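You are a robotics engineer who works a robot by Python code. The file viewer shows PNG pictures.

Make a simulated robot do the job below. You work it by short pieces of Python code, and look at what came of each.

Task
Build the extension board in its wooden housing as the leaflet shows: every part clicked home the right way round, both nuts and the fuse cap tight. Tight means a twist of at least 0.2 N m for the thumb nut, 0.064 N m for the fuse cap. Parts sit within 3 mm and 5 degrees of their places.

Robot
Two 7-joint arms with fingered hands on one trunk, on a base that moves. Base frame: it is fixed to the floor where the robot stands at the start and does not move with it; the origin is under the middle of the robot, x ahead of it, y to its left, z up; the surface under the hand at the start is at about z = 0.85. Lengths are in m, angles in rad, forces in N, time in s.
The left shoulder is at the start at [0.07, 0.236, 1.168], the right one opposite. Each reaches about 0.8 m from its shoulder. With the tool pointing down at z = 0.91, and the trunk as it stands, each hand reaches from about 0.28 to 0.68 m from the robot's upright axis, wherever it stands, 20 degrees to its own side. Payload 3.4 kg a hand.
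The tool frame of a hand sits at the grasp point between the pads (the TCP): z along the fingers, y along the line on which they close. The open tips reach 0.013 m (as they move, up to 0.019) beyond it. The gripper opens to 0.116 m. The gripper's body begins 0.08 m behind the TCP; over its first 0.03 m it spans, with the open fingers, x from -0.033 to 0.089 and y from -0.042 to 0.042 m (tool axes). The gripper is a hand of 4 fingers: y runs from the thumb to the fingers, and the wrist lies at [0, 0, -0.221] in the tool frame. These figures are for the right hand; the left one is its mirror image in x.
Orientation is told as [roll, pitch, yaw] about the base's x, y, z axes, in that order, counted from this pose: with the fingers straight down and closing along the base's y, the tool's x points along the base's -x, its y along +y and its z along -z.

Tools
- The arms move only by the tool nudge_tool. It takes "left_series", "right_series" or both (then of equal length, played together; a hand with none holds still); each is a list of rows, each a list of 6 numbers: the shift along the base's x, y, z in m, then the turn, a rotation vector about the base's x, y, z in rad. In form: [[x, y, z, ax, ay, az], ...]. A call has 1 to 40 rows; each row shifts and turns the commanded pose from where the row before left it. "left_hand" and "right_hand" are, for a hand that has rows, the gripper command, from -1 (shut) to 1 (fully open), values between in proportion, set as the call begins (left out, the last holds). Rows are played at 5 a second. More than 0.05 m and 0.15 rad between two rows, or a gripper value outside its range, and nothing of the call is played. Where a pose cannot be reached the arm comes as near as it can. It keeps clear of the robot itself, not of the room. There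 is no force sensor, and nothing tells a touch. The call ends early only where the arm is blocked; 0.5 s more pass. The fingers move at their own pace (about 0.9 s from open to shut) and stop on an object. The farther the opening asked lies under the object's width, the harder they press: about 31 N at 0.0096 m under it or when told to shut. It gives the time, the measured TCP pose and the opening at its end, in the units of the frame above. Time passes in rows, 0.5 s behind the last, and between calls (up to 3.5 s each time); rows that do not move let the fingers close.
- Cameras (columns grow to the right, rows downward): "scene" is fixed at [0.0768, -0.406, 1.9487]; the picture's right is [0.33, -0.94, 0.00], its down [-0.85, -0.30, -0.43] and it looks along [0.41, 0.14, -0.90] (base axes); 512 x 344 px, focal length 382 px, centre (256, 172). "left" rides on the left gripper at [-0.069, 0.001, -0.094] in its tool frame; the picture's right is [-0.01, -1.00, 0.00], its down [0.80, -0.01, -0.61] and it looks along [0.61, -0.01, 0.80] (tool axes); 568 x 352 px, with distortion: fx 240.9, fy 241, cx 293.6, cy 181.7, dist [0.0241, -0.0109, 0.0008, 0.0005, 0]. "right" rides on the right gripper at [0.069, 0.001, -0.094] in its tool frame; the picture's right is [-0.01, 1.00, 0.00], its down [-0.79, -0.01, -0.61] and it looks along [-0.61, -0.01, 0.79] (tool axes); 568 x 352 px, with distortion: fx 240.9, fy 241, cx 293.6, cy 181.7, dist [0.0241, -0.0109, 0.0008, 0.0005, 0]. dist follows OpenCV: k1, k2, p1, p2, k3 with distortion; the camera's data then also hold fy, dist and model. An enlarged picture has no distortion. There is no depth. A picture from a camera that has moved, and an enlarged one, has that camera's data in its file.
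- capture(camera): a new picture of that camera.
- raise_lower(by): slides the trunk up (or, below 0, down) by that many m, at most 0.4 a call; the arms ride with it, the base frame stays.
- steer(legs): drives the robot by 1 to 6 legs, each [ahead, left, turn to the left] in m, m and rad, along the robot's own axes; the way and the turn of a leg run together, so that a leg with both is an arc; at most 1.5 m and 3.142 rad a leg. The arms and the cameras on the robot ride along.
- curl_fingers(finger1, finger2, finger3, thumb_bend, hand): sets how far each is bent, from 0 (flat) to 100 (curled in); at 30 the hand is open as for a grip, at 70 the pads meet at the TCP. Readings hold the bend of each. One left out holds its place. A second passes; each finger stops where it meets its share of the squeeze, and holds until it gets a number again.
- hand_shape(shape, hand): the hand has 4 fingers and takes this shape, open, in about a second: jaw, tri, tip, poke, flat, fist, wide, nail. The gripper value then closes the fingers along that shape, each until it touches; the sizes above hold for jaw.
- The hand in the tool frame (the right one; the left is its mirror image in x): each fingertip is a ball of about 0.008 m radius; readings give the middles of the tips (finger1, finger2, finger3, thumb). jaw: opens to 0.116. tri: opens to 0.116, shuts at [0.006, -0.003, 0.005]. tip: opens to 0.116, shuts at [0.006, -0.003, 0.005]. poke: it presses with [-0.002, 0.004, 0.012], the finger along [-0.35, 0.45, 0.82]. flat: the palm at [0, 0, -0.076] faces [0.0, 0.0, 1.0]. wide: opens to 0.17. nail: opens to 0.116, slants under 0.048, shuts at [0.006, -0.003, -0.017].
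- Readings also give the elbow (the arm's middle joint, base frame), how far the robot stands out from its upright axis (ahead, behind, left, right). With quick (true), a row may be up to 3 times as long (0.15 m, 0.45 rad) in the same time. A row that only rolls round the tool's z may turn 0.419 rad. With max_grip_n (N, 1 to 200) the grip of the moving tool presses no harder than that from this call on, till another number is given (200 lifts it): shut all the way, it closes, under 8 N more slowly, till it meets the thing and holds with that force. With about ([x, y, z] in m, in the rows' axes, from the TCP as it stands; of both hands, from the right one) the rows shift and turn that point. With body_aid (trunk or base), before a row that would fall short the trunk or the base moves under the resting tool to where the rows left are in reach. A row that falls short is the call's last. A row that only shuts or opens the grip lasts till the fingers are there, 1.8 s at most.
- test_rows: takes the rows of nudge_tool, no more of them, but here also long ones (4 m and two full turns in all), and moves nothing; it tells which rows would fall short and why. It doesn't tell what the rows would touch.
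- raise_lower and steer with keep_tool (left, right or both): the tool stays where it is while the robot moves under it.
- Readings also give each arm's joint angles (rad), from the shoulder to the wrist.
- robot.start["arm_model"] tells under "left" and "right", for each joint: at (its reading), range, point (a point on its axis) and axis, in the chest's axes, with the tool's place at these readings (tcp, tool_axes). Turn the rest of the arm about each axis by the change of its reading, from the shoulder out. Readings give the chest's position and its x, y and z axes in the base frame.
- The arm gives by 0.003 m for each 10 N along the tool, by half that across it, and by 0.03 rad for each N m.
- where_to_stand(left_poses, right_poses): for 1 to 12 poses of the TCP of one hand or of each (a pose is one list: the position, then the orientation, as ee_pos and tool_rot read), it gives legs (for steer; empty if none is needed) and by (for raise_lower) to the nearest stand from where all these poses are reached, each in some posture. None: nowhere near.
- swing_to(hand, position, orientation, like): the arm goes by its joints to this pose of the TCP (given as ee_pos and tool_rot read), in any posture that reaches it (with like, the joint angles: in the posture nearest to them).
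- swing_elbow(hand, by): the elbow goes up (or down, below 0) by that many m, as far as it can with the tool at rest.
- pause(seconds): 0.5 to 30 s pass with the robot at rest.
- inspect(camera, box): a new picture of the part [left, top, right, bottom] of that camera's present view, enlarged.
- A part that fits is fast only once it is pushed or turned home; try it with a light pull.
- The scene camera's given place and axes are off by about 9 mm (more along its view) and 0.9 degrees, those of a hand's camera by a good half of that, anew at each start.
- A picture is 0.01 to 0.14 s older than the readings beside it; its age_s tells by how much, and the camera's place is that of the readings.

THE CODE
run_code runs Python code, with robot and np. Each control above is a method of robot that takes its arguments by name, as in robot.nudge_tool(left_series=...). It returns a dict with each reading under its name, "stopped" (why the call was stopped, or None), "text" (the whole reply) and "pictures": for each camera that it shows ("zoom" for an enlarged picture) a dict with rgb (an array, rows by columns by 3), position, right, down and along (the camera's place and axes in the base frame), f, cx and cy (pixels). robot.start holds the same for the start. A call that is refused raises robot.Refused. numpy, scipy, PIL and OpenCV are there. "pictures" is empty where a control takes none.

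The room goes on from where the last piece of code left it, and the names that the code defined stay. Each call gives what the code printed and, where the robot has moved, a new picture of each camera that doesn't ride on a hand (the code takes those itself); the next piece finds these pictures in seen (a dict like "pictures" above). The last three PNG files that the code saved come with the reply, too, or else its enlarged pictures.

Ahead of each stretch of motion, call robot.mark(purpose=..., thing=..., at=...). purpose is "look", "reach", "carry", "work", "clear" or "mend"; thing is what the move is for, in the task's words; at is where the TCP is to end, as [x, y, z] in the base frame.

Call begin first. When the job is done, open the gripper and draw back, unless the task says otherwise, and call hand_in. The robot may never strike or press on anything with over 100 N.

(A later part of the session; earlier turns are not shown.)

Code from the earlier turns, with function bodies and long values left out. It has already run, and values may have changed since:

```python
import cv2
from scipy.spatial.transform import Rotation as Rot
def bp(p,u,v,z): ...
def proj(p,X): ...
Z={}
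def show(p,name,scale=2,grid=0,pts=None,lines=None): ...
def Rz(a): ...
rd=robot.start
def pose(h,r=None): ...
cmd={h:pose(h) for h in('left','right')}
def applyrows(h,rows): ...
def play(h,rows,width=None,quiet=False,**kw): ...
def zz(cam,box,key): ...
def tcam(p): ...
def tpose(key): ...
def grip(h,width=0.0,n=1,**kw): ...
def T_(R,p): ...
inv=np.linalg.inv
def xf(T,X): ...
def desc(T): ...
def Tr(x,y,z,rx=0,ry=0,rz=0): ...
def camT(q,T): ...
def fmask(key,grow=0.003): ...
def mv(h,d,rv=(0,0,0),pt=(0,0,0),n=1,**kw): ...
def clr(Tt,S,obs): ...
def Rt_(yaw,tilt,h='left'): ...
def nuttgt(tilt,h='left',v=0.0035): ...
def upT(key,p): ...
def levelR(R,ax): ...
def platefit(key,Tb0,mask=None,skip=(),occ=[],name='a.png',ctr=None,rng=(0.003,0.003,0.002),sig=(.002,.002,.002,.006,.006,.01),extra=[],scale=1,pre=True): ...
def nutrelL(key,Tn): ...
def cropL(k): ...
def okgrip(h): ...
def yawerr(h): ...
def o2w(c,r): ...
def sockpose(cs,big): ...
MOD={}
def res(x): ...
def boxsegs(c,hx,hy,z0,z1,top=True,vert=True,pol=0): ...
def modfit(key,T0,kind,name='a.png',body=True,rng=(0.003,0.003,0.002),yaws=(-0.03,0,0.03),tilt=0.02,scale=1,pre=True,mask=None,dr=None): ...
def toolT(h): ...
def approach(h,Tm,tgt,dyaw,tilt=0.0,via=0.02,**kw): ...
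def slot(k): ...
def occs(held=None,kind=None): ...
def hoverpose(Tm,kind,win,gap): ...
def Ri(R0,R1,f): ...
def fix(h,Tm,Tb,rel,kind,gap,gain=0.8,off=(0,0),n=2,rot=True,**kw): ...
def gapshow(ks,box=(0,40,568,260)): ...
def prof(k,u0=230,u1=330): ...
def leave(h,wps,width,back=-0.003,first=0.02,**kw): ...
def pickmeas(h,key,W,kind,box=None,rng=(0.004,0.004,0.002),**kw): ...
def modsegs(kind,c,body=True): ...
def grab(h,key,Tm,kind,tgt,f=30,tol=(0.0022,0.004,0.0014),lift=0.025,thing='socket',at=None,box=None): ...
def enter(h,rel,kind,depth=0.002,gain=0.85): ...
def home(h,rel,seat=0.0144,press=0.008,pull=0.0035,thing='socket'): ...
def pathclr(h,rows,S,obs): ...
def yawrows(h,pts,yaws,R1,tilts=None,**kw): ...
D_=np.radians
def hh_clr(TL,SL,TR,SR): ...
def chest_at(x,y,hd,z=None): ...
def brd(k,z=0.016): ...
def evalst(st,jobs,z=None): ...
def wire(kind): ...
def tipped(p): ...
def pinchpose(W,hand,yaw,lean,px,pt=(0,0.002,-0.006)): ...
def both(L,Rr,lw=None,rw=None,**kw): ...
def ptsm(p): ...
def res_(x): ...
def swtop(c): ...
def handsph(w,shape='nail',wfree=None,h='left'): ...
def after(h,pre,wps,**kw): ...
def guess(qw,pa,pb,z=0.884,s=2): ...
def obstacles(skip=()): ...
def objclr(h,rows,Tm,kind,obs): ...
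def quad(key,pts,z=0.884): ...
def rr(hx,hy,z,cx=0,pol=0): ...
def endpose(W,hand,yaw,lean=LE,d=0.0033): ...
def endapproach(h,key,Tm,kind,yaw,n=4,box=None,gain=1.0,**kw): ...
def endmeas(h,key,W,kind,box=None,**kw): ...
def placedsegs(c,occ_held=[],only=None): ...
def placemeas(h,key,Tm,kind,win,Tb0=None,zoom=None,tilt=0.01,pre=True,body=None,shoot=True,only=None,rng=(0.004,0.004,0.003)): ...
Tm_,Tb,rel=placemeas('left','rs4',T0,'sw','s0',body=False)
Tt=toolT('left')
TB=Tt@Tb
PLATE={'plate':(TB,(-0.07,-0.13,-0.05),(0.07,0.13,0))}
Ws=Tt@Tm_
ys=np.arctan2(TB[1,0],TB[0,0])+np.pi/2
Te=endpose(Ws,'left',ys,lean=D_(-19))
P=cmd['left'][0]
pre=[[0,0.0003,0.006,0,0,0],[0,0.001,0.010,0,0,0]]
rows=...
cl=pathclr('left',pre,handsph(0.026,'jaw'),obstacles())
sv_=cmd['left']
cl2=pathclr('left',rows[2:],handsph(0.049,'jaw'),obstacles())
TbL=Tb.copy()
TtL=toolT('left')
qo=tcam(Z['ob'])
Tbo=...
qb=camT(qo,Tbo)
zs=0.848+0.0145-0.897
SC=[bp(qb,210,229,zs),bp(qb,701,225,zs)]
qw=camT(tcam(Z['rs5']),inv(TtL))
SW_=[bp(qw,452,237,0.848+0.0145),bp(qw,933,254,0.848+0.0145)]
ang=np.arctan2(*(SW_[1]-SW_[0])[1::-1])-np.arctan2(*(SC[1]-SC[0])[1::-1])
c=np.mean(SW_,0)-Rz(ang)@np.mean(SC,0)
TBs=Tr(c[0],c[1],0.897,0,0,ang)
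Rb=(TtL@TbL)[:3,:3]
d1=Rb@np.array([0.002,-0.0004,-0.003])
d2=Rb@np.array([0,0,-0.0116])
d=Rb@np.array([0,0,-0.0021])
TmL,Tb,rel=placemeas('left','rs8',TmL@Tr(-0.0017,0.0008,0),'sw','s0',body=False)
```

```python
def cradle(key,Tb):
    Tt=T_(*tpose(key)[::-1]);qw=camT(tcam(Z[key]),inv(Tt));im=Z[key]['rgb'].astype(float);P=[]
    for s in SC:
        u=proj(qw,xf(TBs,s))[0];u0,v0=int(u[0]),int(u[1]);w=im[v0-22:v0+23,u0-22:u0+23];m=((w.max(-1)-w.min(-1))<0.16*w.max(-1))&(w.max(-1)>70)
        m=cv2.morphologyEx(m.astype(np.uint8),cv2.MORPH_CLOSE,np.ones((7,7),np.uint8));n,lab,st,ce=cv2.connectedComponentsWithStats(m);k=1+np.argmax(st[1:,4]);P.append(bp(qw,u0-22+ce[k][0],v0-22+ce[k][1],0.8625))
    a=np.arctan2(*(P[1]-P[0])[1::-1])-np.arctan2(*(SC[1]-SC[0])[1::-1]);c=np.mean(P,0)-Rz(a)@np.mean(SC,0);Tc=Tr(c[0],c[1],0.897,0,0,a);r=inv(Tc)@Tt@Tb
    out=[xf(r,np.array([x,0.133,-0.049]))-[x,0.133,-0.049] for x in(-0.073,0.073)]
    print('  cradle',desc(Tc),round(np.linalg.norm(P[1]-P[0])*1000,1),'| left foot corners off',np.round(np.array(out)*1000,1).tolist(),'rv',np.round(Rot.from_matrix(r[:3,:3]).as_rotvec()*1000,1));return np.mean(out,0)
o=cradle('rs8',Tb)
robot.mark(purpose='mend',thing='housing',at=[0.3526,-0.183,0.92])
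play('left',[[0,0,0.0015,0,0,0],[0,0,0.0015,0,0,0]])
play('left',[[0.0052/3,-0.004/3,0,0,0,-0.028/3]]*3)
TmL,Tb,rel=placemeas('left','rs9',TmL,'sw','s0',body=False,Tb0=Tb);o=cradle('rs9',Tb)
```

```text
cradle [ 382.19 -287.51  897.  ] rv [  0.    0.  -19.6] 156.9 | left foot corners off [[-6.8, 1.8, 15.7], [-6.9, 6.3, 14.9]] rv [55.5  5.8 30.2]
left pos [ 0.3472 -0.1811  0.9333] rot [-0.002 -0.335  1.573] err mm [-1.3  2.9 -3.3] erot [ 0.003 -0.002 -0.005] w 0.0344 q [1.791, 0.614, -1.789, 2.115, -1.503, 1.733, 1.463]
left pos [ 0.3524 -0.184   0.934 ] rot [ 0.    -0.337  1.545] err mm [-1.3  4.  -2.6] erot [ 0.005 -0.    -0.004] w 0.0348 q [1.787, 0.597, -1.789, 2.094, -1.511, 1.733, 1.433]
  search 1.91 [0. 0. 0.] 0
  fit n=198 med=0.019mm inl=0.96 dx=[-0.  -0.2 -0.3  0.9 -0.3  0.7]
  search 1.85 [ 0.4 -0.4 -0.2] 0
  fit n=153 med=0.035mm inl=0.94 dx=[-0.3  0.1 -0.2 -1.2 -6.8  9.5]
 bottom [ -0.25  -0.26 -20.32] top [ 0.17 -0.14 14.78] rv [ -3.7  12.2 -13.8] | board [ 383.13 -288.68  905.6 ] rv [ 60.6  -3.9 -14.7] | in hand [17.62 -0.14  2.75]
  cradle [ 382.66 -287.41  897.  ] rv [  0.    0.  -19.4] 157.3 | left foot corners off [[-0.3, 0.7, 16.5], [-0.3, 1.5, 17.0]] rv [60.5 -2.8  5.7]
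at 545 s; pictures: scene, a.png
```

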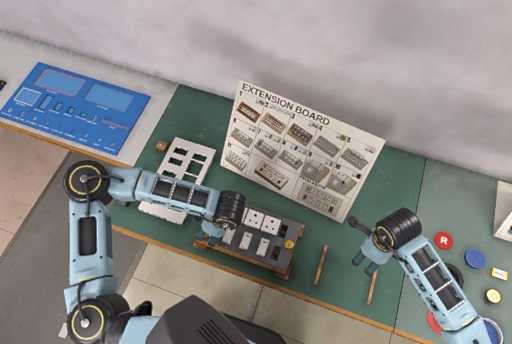

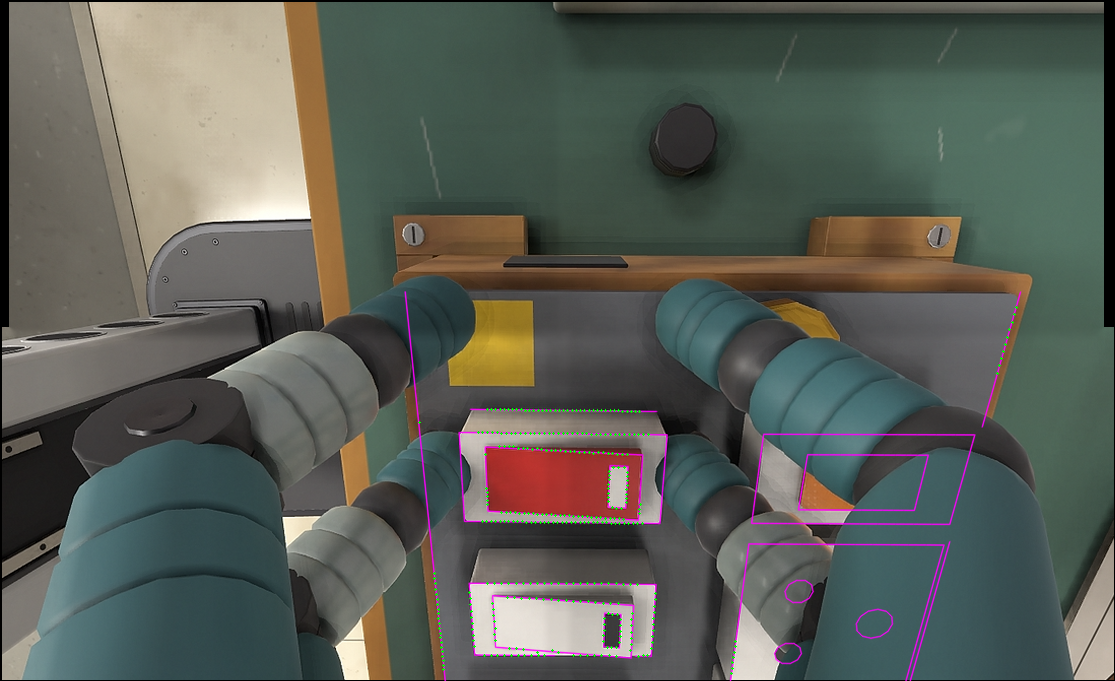

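```python
pt=np.array([0.019,0,0.005])
mv('left',[0.0002,0.0002,-0.007],[-0.017,0,0],pt,n=3)
e=(pose('left')[0]-cmd['left'][0])[2];print(e)
if e<0.0002:
    mv('left',[0,0.0042,-0.0095],[-0.040,0,0],pt,n=4)
TmL,Tb,rel=placemeas('left','rs10',TmL,'sw','s0',body=False,Tb0=Tb);o=cradle('rs10',Tb)
```

```text
left pos [ 0.3516 -0.1847  0.9314] rot [-0.002 -0.318  1.545] err mm [-2.3  2.9  2.1] erot [ 0.003 -0.002 -0.005] w 0.0357 q [1.778, 0.613, -1.789, 2.1, -1.52, 1.716, 1.424]
0.002126581759763657
  search 1.88 [-0.5  0.   1. ] 0
  fit n=194 med=0.029mm inl=0.92 dx=[ 0.3  0.1  0.2  7.6 -1.1 -5.6]
  search 1.81 [0.4 0.4 1.8] 0
  fit n=151 med=0.043mm inl=0.95 dx=[ -0.4  -0.2  -0.7   9.5 -10.7   6.5]
 bottom [ -0.56  -0.31 -20.23] top [ 0.2  -0.12 14.87] rv [ -5.7  21.6 -17.9] | board [ 382.21 -289.03  904.98] rv [ 49.8 -16.6 -17.3] | in hand [17.18  0.05  1.61]
  cradle [ 382.25 -287.58  897.  ] rv [  0.    0.  -20.9] 156.5 | left foot corners off [[0.1, 0.5, 13.2], [0.0, 1.1, 15.5]] rv [ 49.7 -16.    4.4]
at 546 s; pictures: scene, a.png
```

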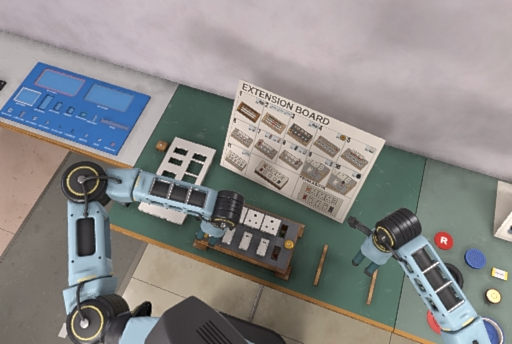

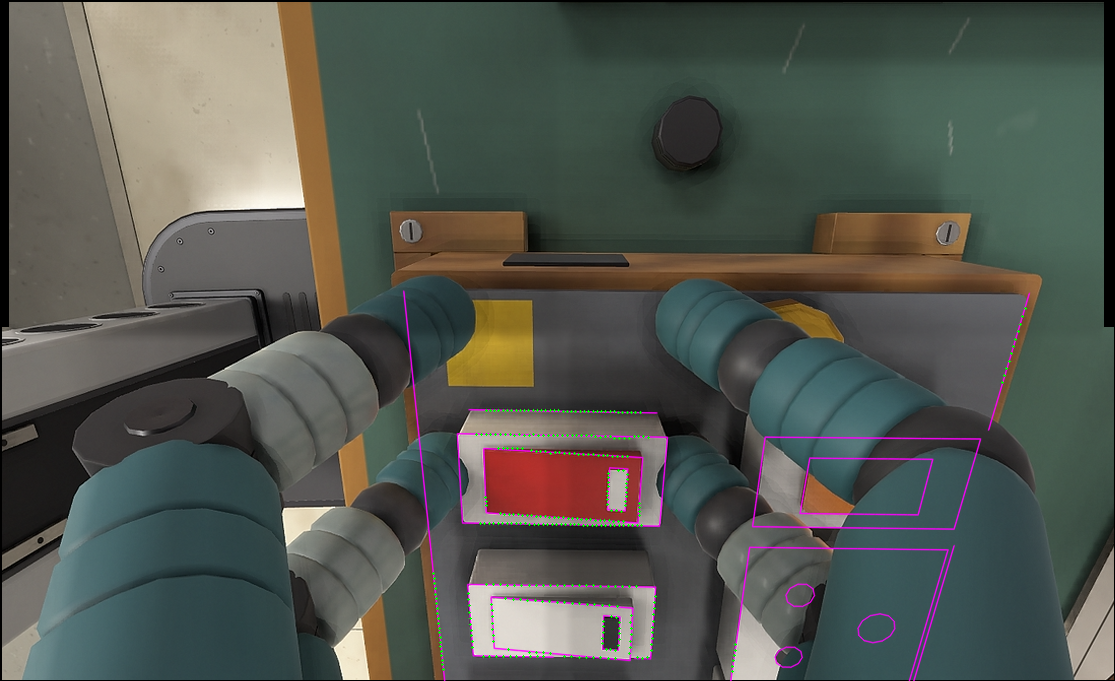

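```python
zz('left',[385,75,495,143],'cb');show(Z['cb'],'a.png',2)
zz('left',[205,75,315,143],'cf');show(Z['cf'],'b.png',2)
zz('scene',[262,212,322,282],'cr');show(Z['cr'],'c.png',2)
```

```text
at 546 s; pictures: a.png, b.png, c.png
```

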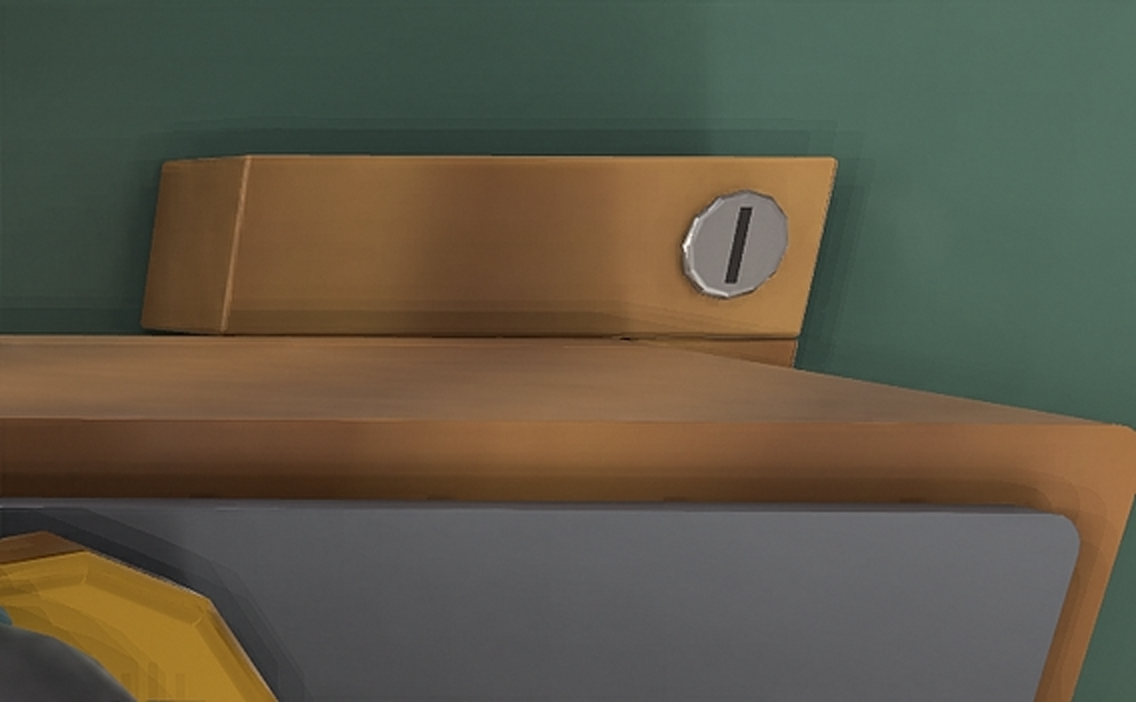

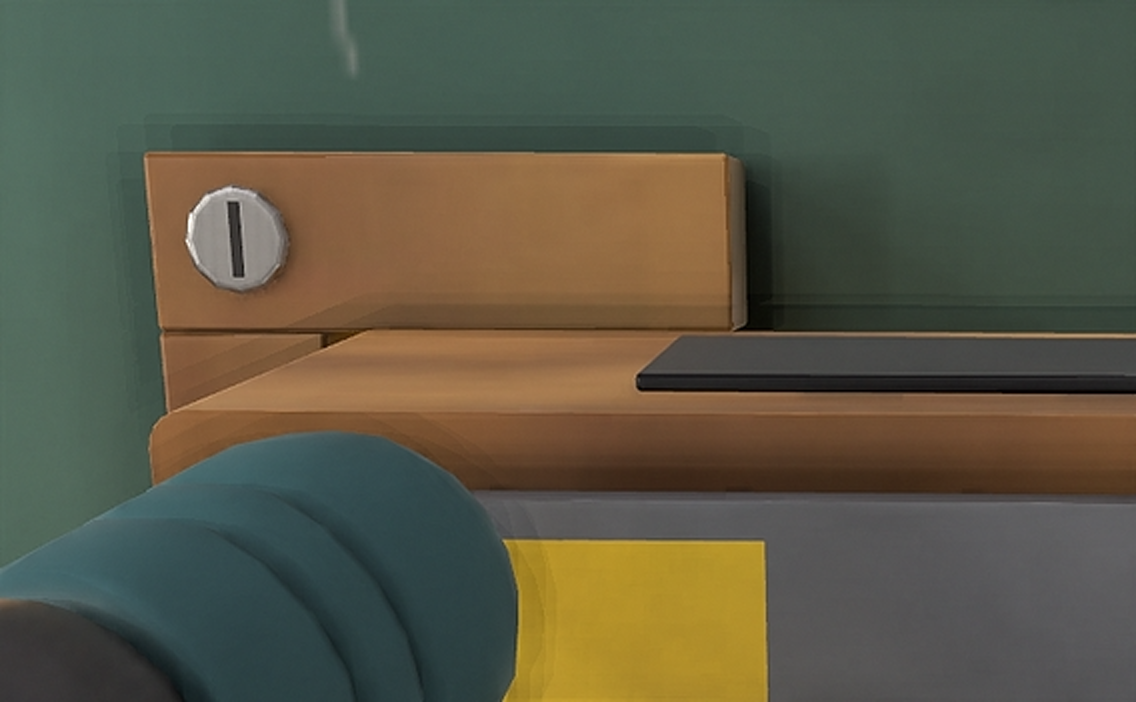

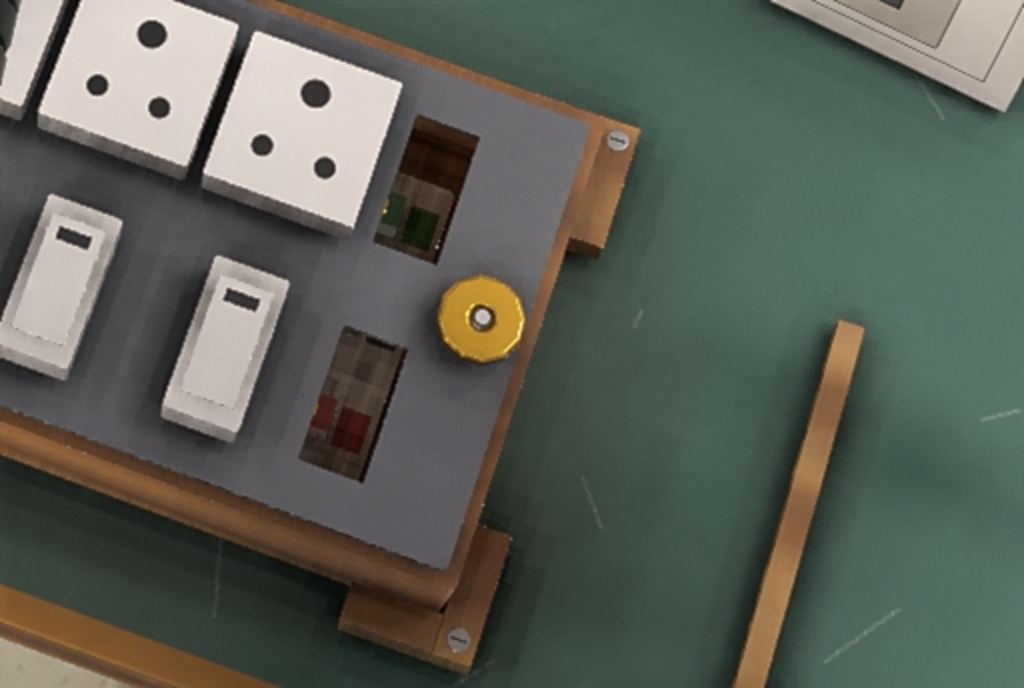

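```python
play('left',[[-0.0005,0,0.002,0,0,0],[-0.0011,0,0.0003,0,0,0]])
play('left',[[0,0.0003,-0.003,0,0,0]])
TmL,Tb,rel=placemeas('left','rs11',TmL,'sw','s0',body=False,Tb0=Tb);o=cradle('rs11',Tb)
zz('left',[385,75,495,143],'cb');show(Z['cb'],'b.png',2)
zz('left',[205,75,315,143],'cf');show(Z['cf'],'c.png',2)
```

```text
left pos [ 0.3517 -0.1847  0.9317] rot [ 0.    -0.318  1.545] err mm [-0.6  2.9  0.1] erot [ 0.003  0.    -0.004] w 0.0353 q [1.78, 0.614, -1.787, 2.101, -1.518, 1.717, 1.424]
left pos [ 0.3515 -0.1848  0.9314] rot [-0.003 -0.318  1.548] err mm [-0.8  2.5  2.8] erot [ 0.003 -0.003 -0.002] w 0.0353 q [1.778, 0.614, -1.787, 2.103, -1.522, 1.716, 1.428]
  search 1.88 [0.  0.5 1. ] 0
  fit n=187 med=0.021mm inl=0.91 dx=[ 0.1 -0.5 -1.   2.6 -0.7  0.7]
  search 1.86 [ 0.  -0.4 -0.2] 0
  fit n=151 med=0.045mm inl=0.98 dx=[0.  0.5 0.3 1.1 0.9 0.2]
 bottom [ -0.47  -0.3  -20.32] top [ 0.23 -0.16 14.77] rv [ -4.2  20.  -17.5] | board [ 382.3  -288.97  904.95] rv [ 51.2 -16.7 -15.5] | in hand [17.17 -0.    1.61]
  cradle [ 382.27 -287.55  897.  ] rv [  0.    0.  -20.7] 156.5 | left foot corners off [[-0.0, 0.6, 13.2], [-0.0, 1.3, 15.6]] rv [ 50.8 -15.9   5.3]
at 548 s; pictures: scene, a.png, b.png, c.png
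```

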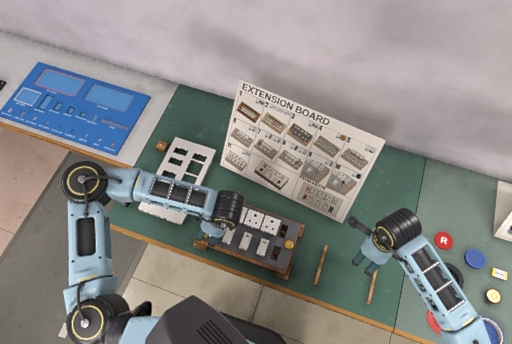

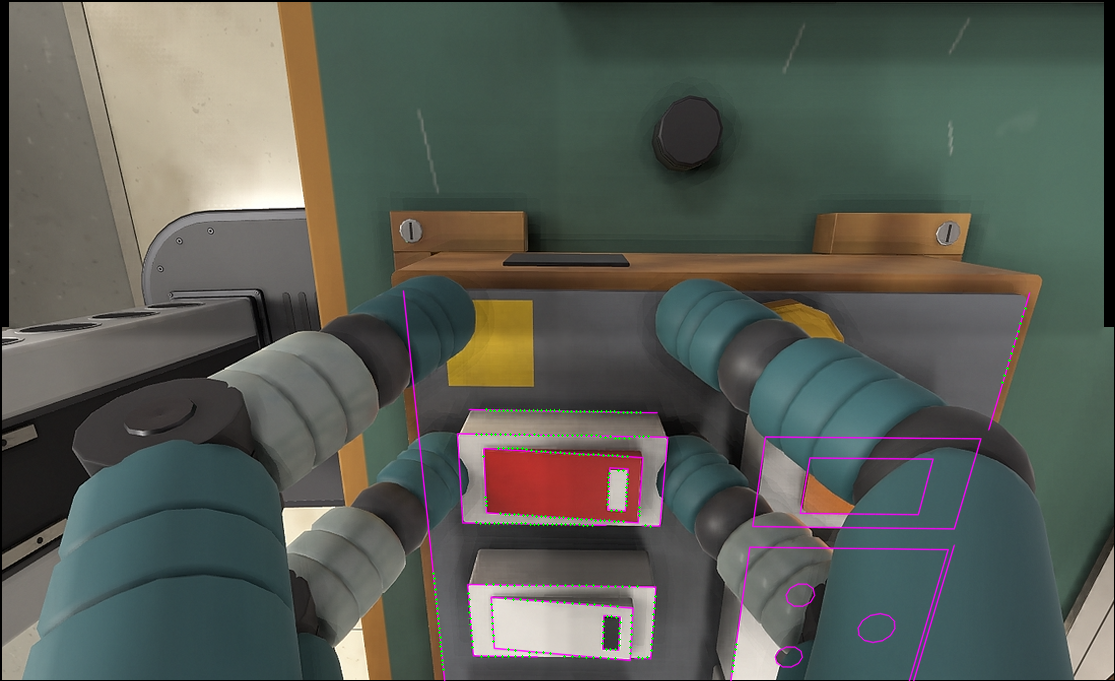

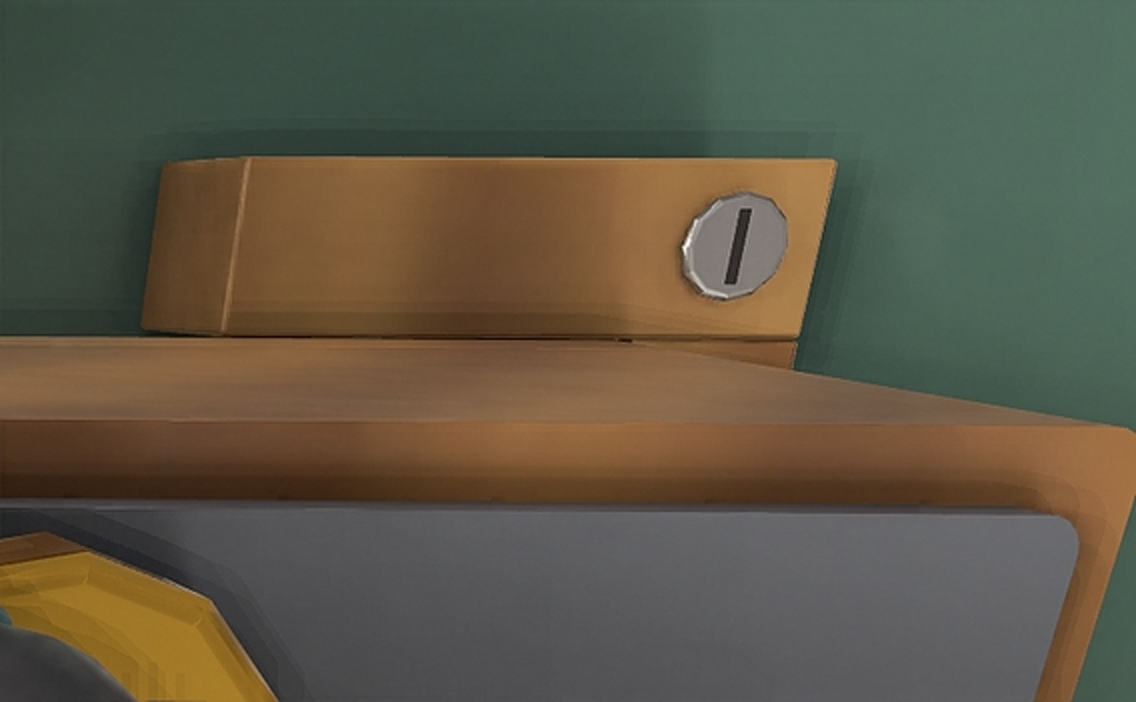

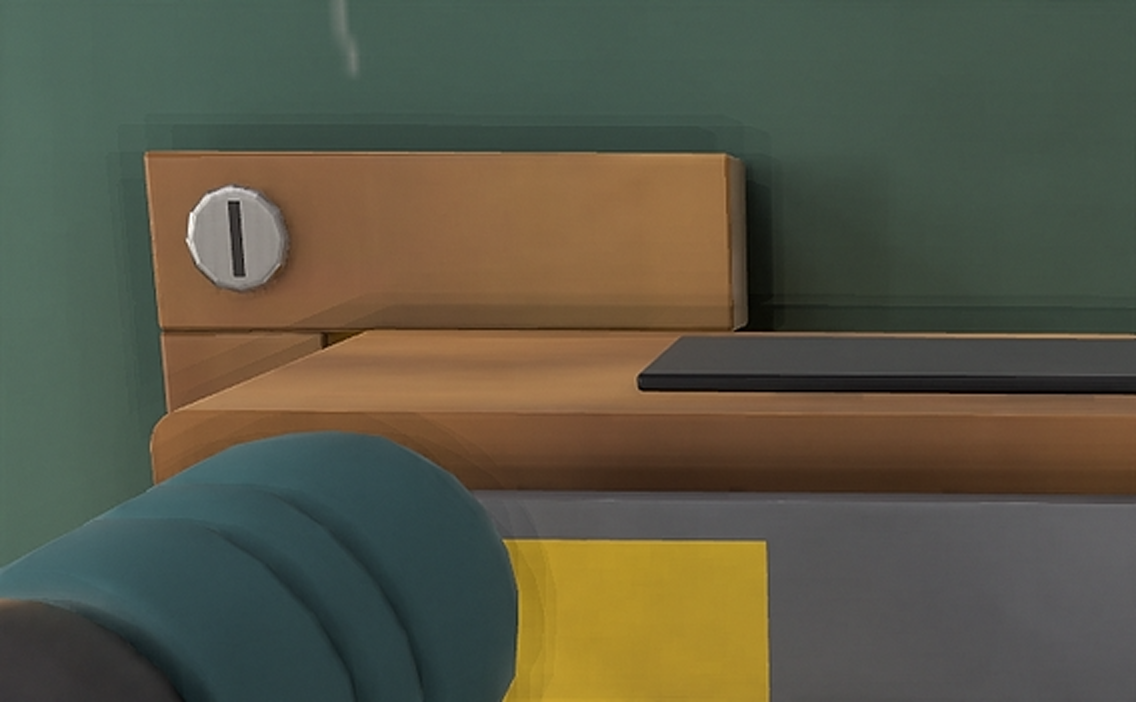

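```python
play('left',[[0,0,0.0035,0,0,0],[-0.0012,0,0.0005,0,0,0],[-0.0012,0,0,0,0,0]])
TmL,Tb,rel=placemeas('left','rs12',TmL,'sw','s0',body=False,Tb0=Tb);o=cradle('rs12',Tb)
zz('left',[385,75,495,143],'cb');show(Z['cb'],'b.png',2)
zz('left',[205,75,315,143],'cf');show(Z['cf'],'c.png',2)
```

```text
left pos [ 0.3507 -0.1851  0.9305] rot [-0.001 -0.32   1.549] err mm [ 0.8  2.2 -2.1] erot [ 0.005 -0.001 -0.001] w 0.035 q [1.782, 0.616, -1.785, 2.114, -1.517, 1.721, 1.436]
  search 1.89 [ 1.  0. -1.] 0
  fit n=196 med=0.022mm inl=0.94 dx=[ 0.  -0.1  0.1  0.4 -0.   7.6]
  search 1.85 [ 1.2  0.4 -0.2] 0
  fit n=153 med=0.080mm inl=0.78 dx=[ 0.1 -0.1 -0.1  8.   1.7 -2.8]
 bottom [ -0.69  -0.84 -20.94] top [-0.04 -0.43 14.15] rv [-11.7  18.2  -7.2] | board [ 381.74 -289.26  904.17] rv [ 61.9 -13.4 -17.5] | in hand [17.52 -1.03  2.49]
  cradle [ 381.84 -287.92  897.  ] rv [  0.    0.  -21.5] 157.1 | left foot corners off [[-0.7, 1.1, 14.9], [-0.7, 1.6, 16.8]] rv [ 61.8 -12.6   3.7]
at 549 s; pictures: scene, a.png, b.png, c.png
```

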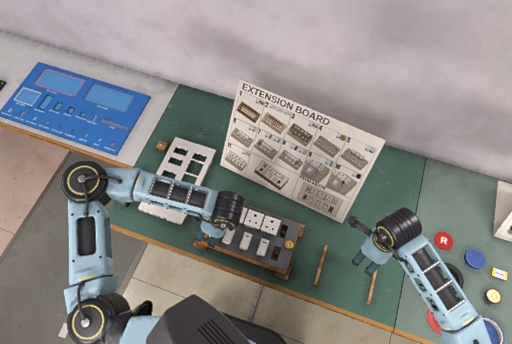

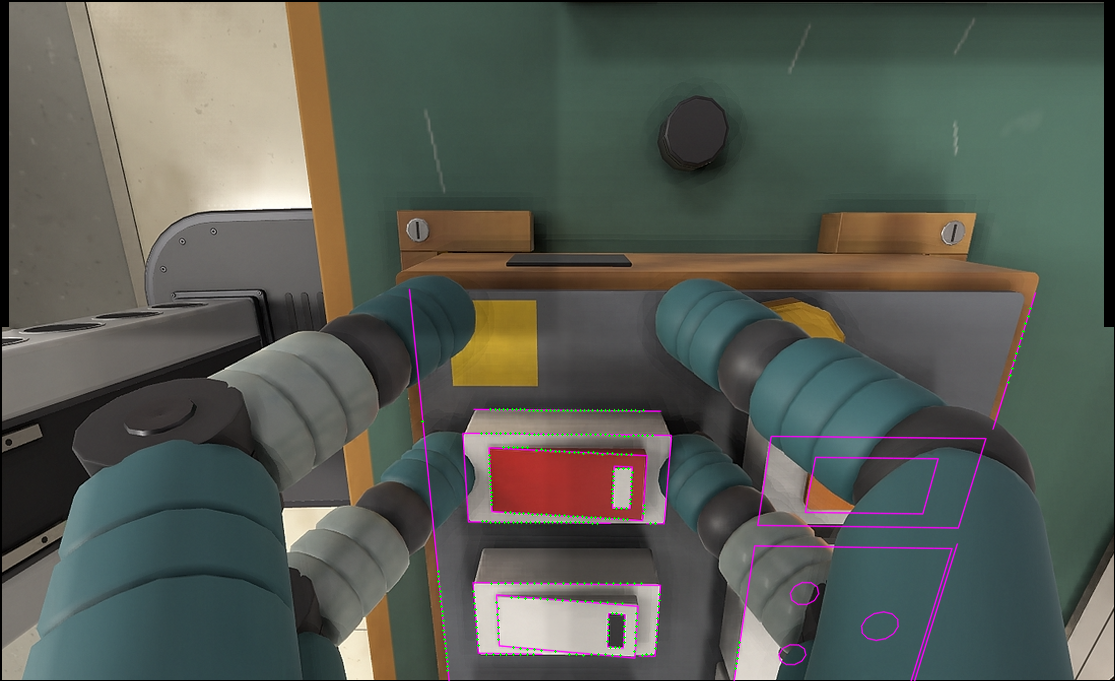

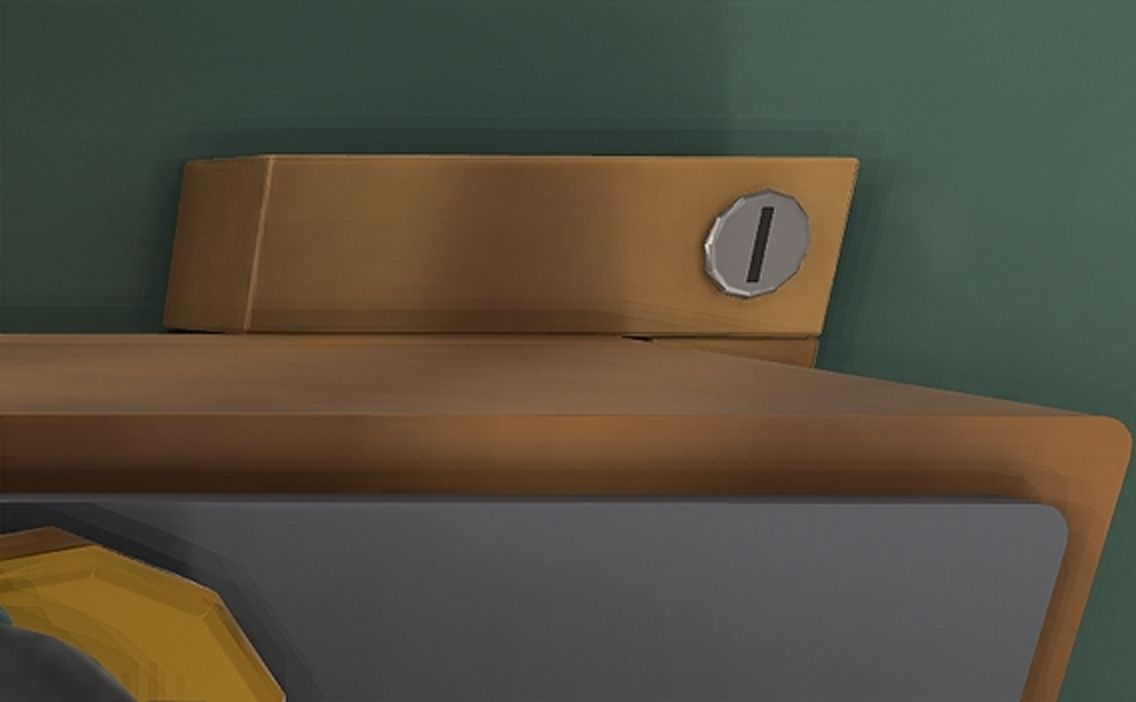

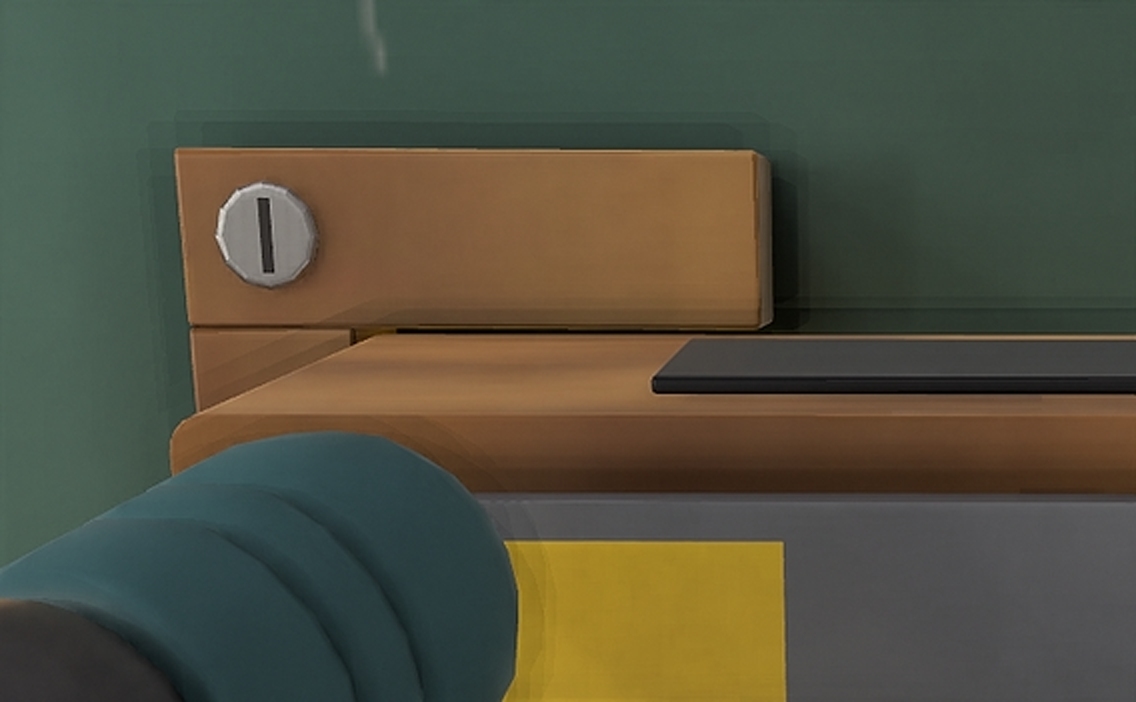

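```python
mv('left',[0,0.001,-0.005],[-0.012,0,0],pt,n=2)
e=(pose('left')[0]-cmd['left'][0])[2]
if e<0.0002:
    mv('left',[0.0003,0.003,-0.0095],[-0.030,0,0],pt,n=4)
TB=TBs.copy();PLATE={'plate':(TB,(-0.07,-0.13,-0.05),(0.07,0.13,0))}
TmL,Tb,rel=placemeas('left','rs13',TmL,'sw','s0',body=False,Tb0=TmL@Tr(0,0,-0.015)@inv(slot('s0')));o=cradle('rs13',Tb)
```

```text
left pos [ 0.3488 -0.1845  0.9289] rot [-0.008 -0.304  1.554] err mm [-1.1  1.7  1.5] erot [ 0.001 -0.007  0.002] w 0.0347 q [1.777, 0.632, -1.785, 2.124, -1.527, 1.705, 1.436]
  search 1.89 [0.  0.  0.5] 0
  fit n=187 med=0.020mm inl=0.94 dx=[ 0.2 -0.   0.   4.2 -0.8 -5.8]
  search 1.78 [0.8 0.4 1.4] 0
  fit n=151 med=0.042mm inl=0.95 dx=[ -0.5  -0.1  -0.6   9.9 -19.    9.1]
 bottom [ -0.49  -0.33 -20.3 ] top [ 0.15 -0.13 14.8 ] rv [ -5.7  18.2 -15. ] | board [ 381.62 -289.3   903.79] rv [ 44.  -20.4 -13.2] | in hand [17.4  -1.22  1.95]
  cradle [ 382.74 -288.12  897.  ] rv [  0.    0.  -22.3] 156.3 | left foot corners off [[-1.4, 0.1, 11.2], [-1.4, 1.3, 14.1]] rv [ 44.  -19.7   8.5]
at 549 s; pictures: scene, a.png
```

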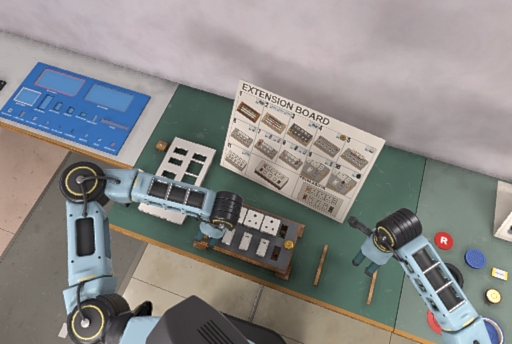

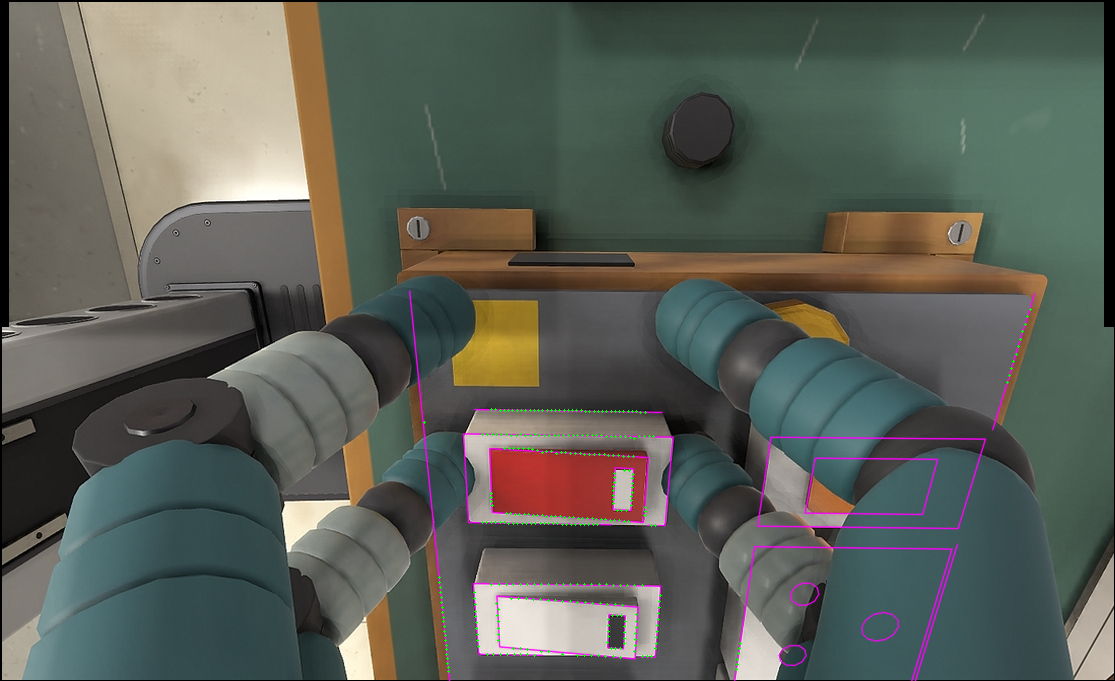

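```python
zz('left',[405,88,485,138],'cb');show(Z['cb'],'a.png',2)
zz('left',[212,88,292,138],'cf');show(Z['cf'],'b.png',2)
zz('scene',[266,216,312,282],'cr');show(Z['cr'],'c.png',2)
```

```text
at 549 s; pictures: a.png, b.png, c.png
```

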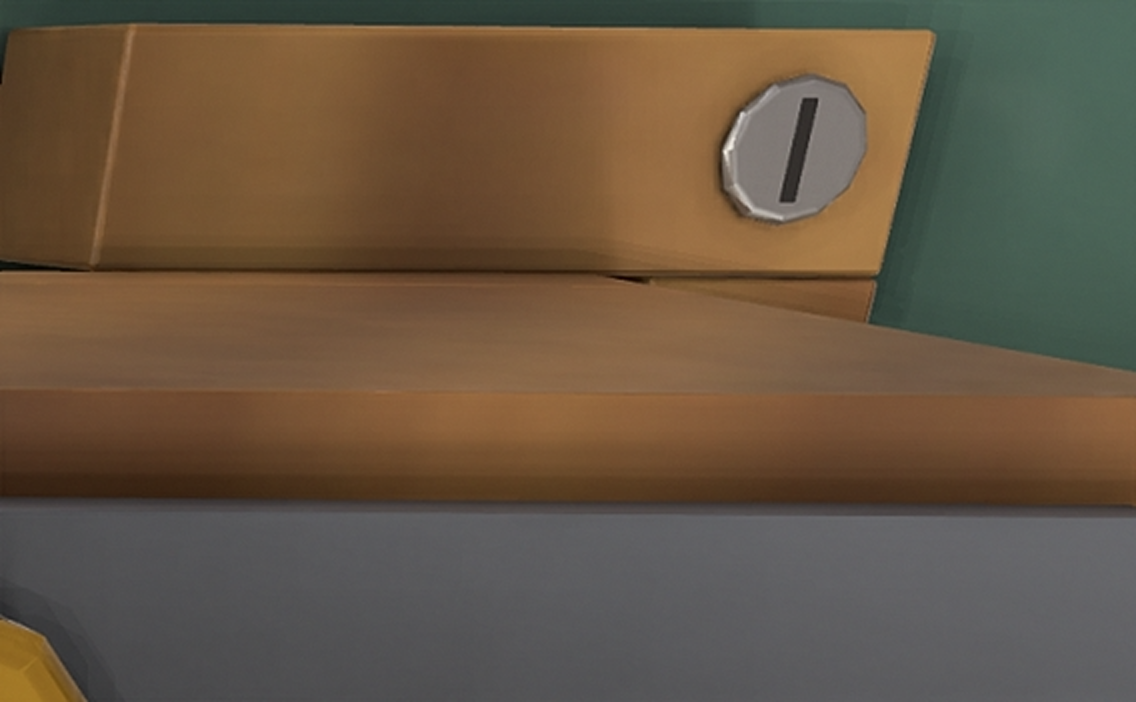

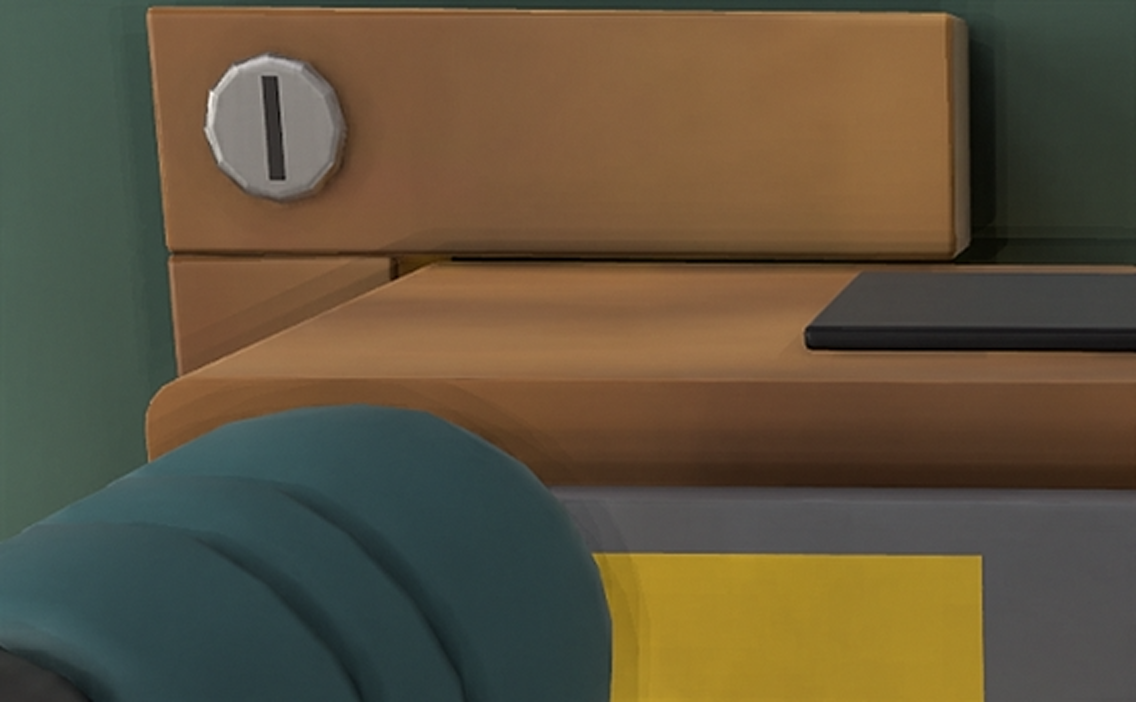

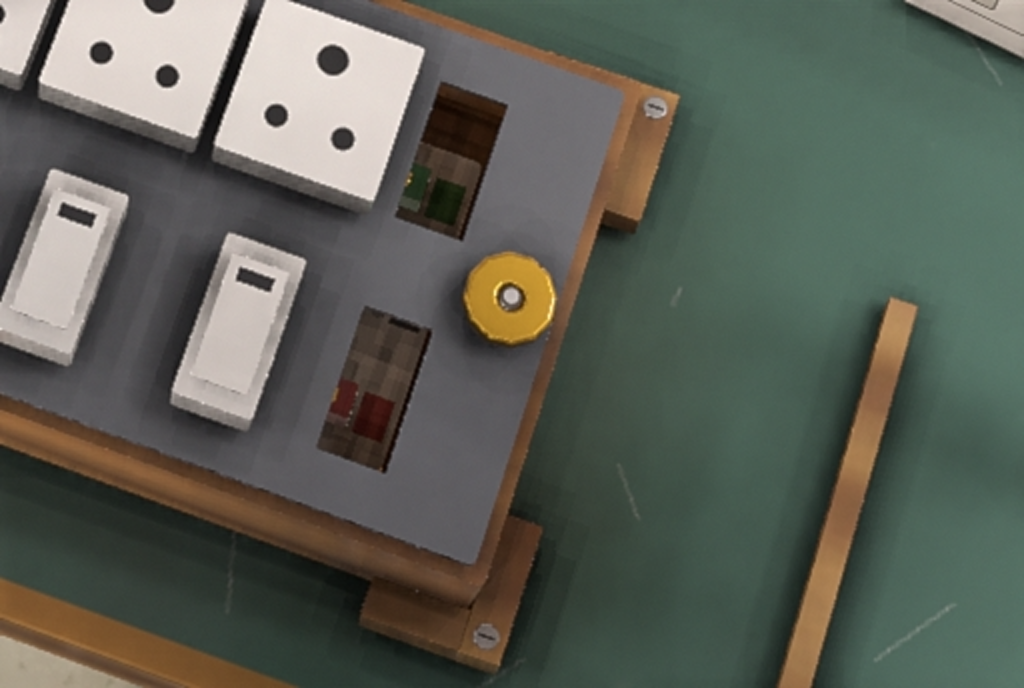

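```python
play('left',[[0.0006,-0.001,0.0025,0,0,-0.004],[0.0006,-0.0005,0,0,0,-0.003],[0,0,-0.0025,0,0,0],[0,0,-0.003,0,0,0]])
TmL,Tb,rel=placemeas('left','rs14',TmL,'sw','s0',body=False,Tb0=Tb);o=cradle('rs14',Tb)
zz('left',[405,88,485,138],'cb');show(Z['cb'],'b.png',2)
zz('left',[212,88,292,138],'cf');show(Z['cf'],'c.png',2)
```

```text
left pos [ 0.3496 -0.184   0.9216] rot [ 0.    -0.309  1.544] err mm [-1.5  3.7 -2.8] erot [0.006 0.    0.002] w 0.0346 q [1.763, 0.623, -1.798, 2.121, -1.543, 1.698, 1.436]
  search 1.82 [ 0.5  0.5 -1. ] 0
  fit n=184 med=0.098mm inl=0.64 dx=[-0.2 -0.6 -0.8 -9.6  0.6 11.2]
  search 1.81 [0.  0.4 0.2] 0
  fit n=152 med=0.085mm inl=0.78 dx=[  0.3   0.3   0.2 -15.9   6.   -5.1]
 bottom [ -0.34  -1.13 -22.51] top [ 0.12 -1.16 12.58] rv [ 0.8 13.  -6.4] | board [ 382.02 -287.71  896.83] rv [ 33.1  -8.6 -15.2] | in hand [17.95 -1.55  3.68]
  cradle [ 383.07 -287.82  897.  ] rv [  0.    0.  -19.2] 156.3 | left foot corners off [[-1.3, 1.4, 3.3], [-1.3, 2.1, 4.6]] rv [32.9 -8.8  4.8]
at 551 s; pictures: scene, a.png, b.png, c.png
```

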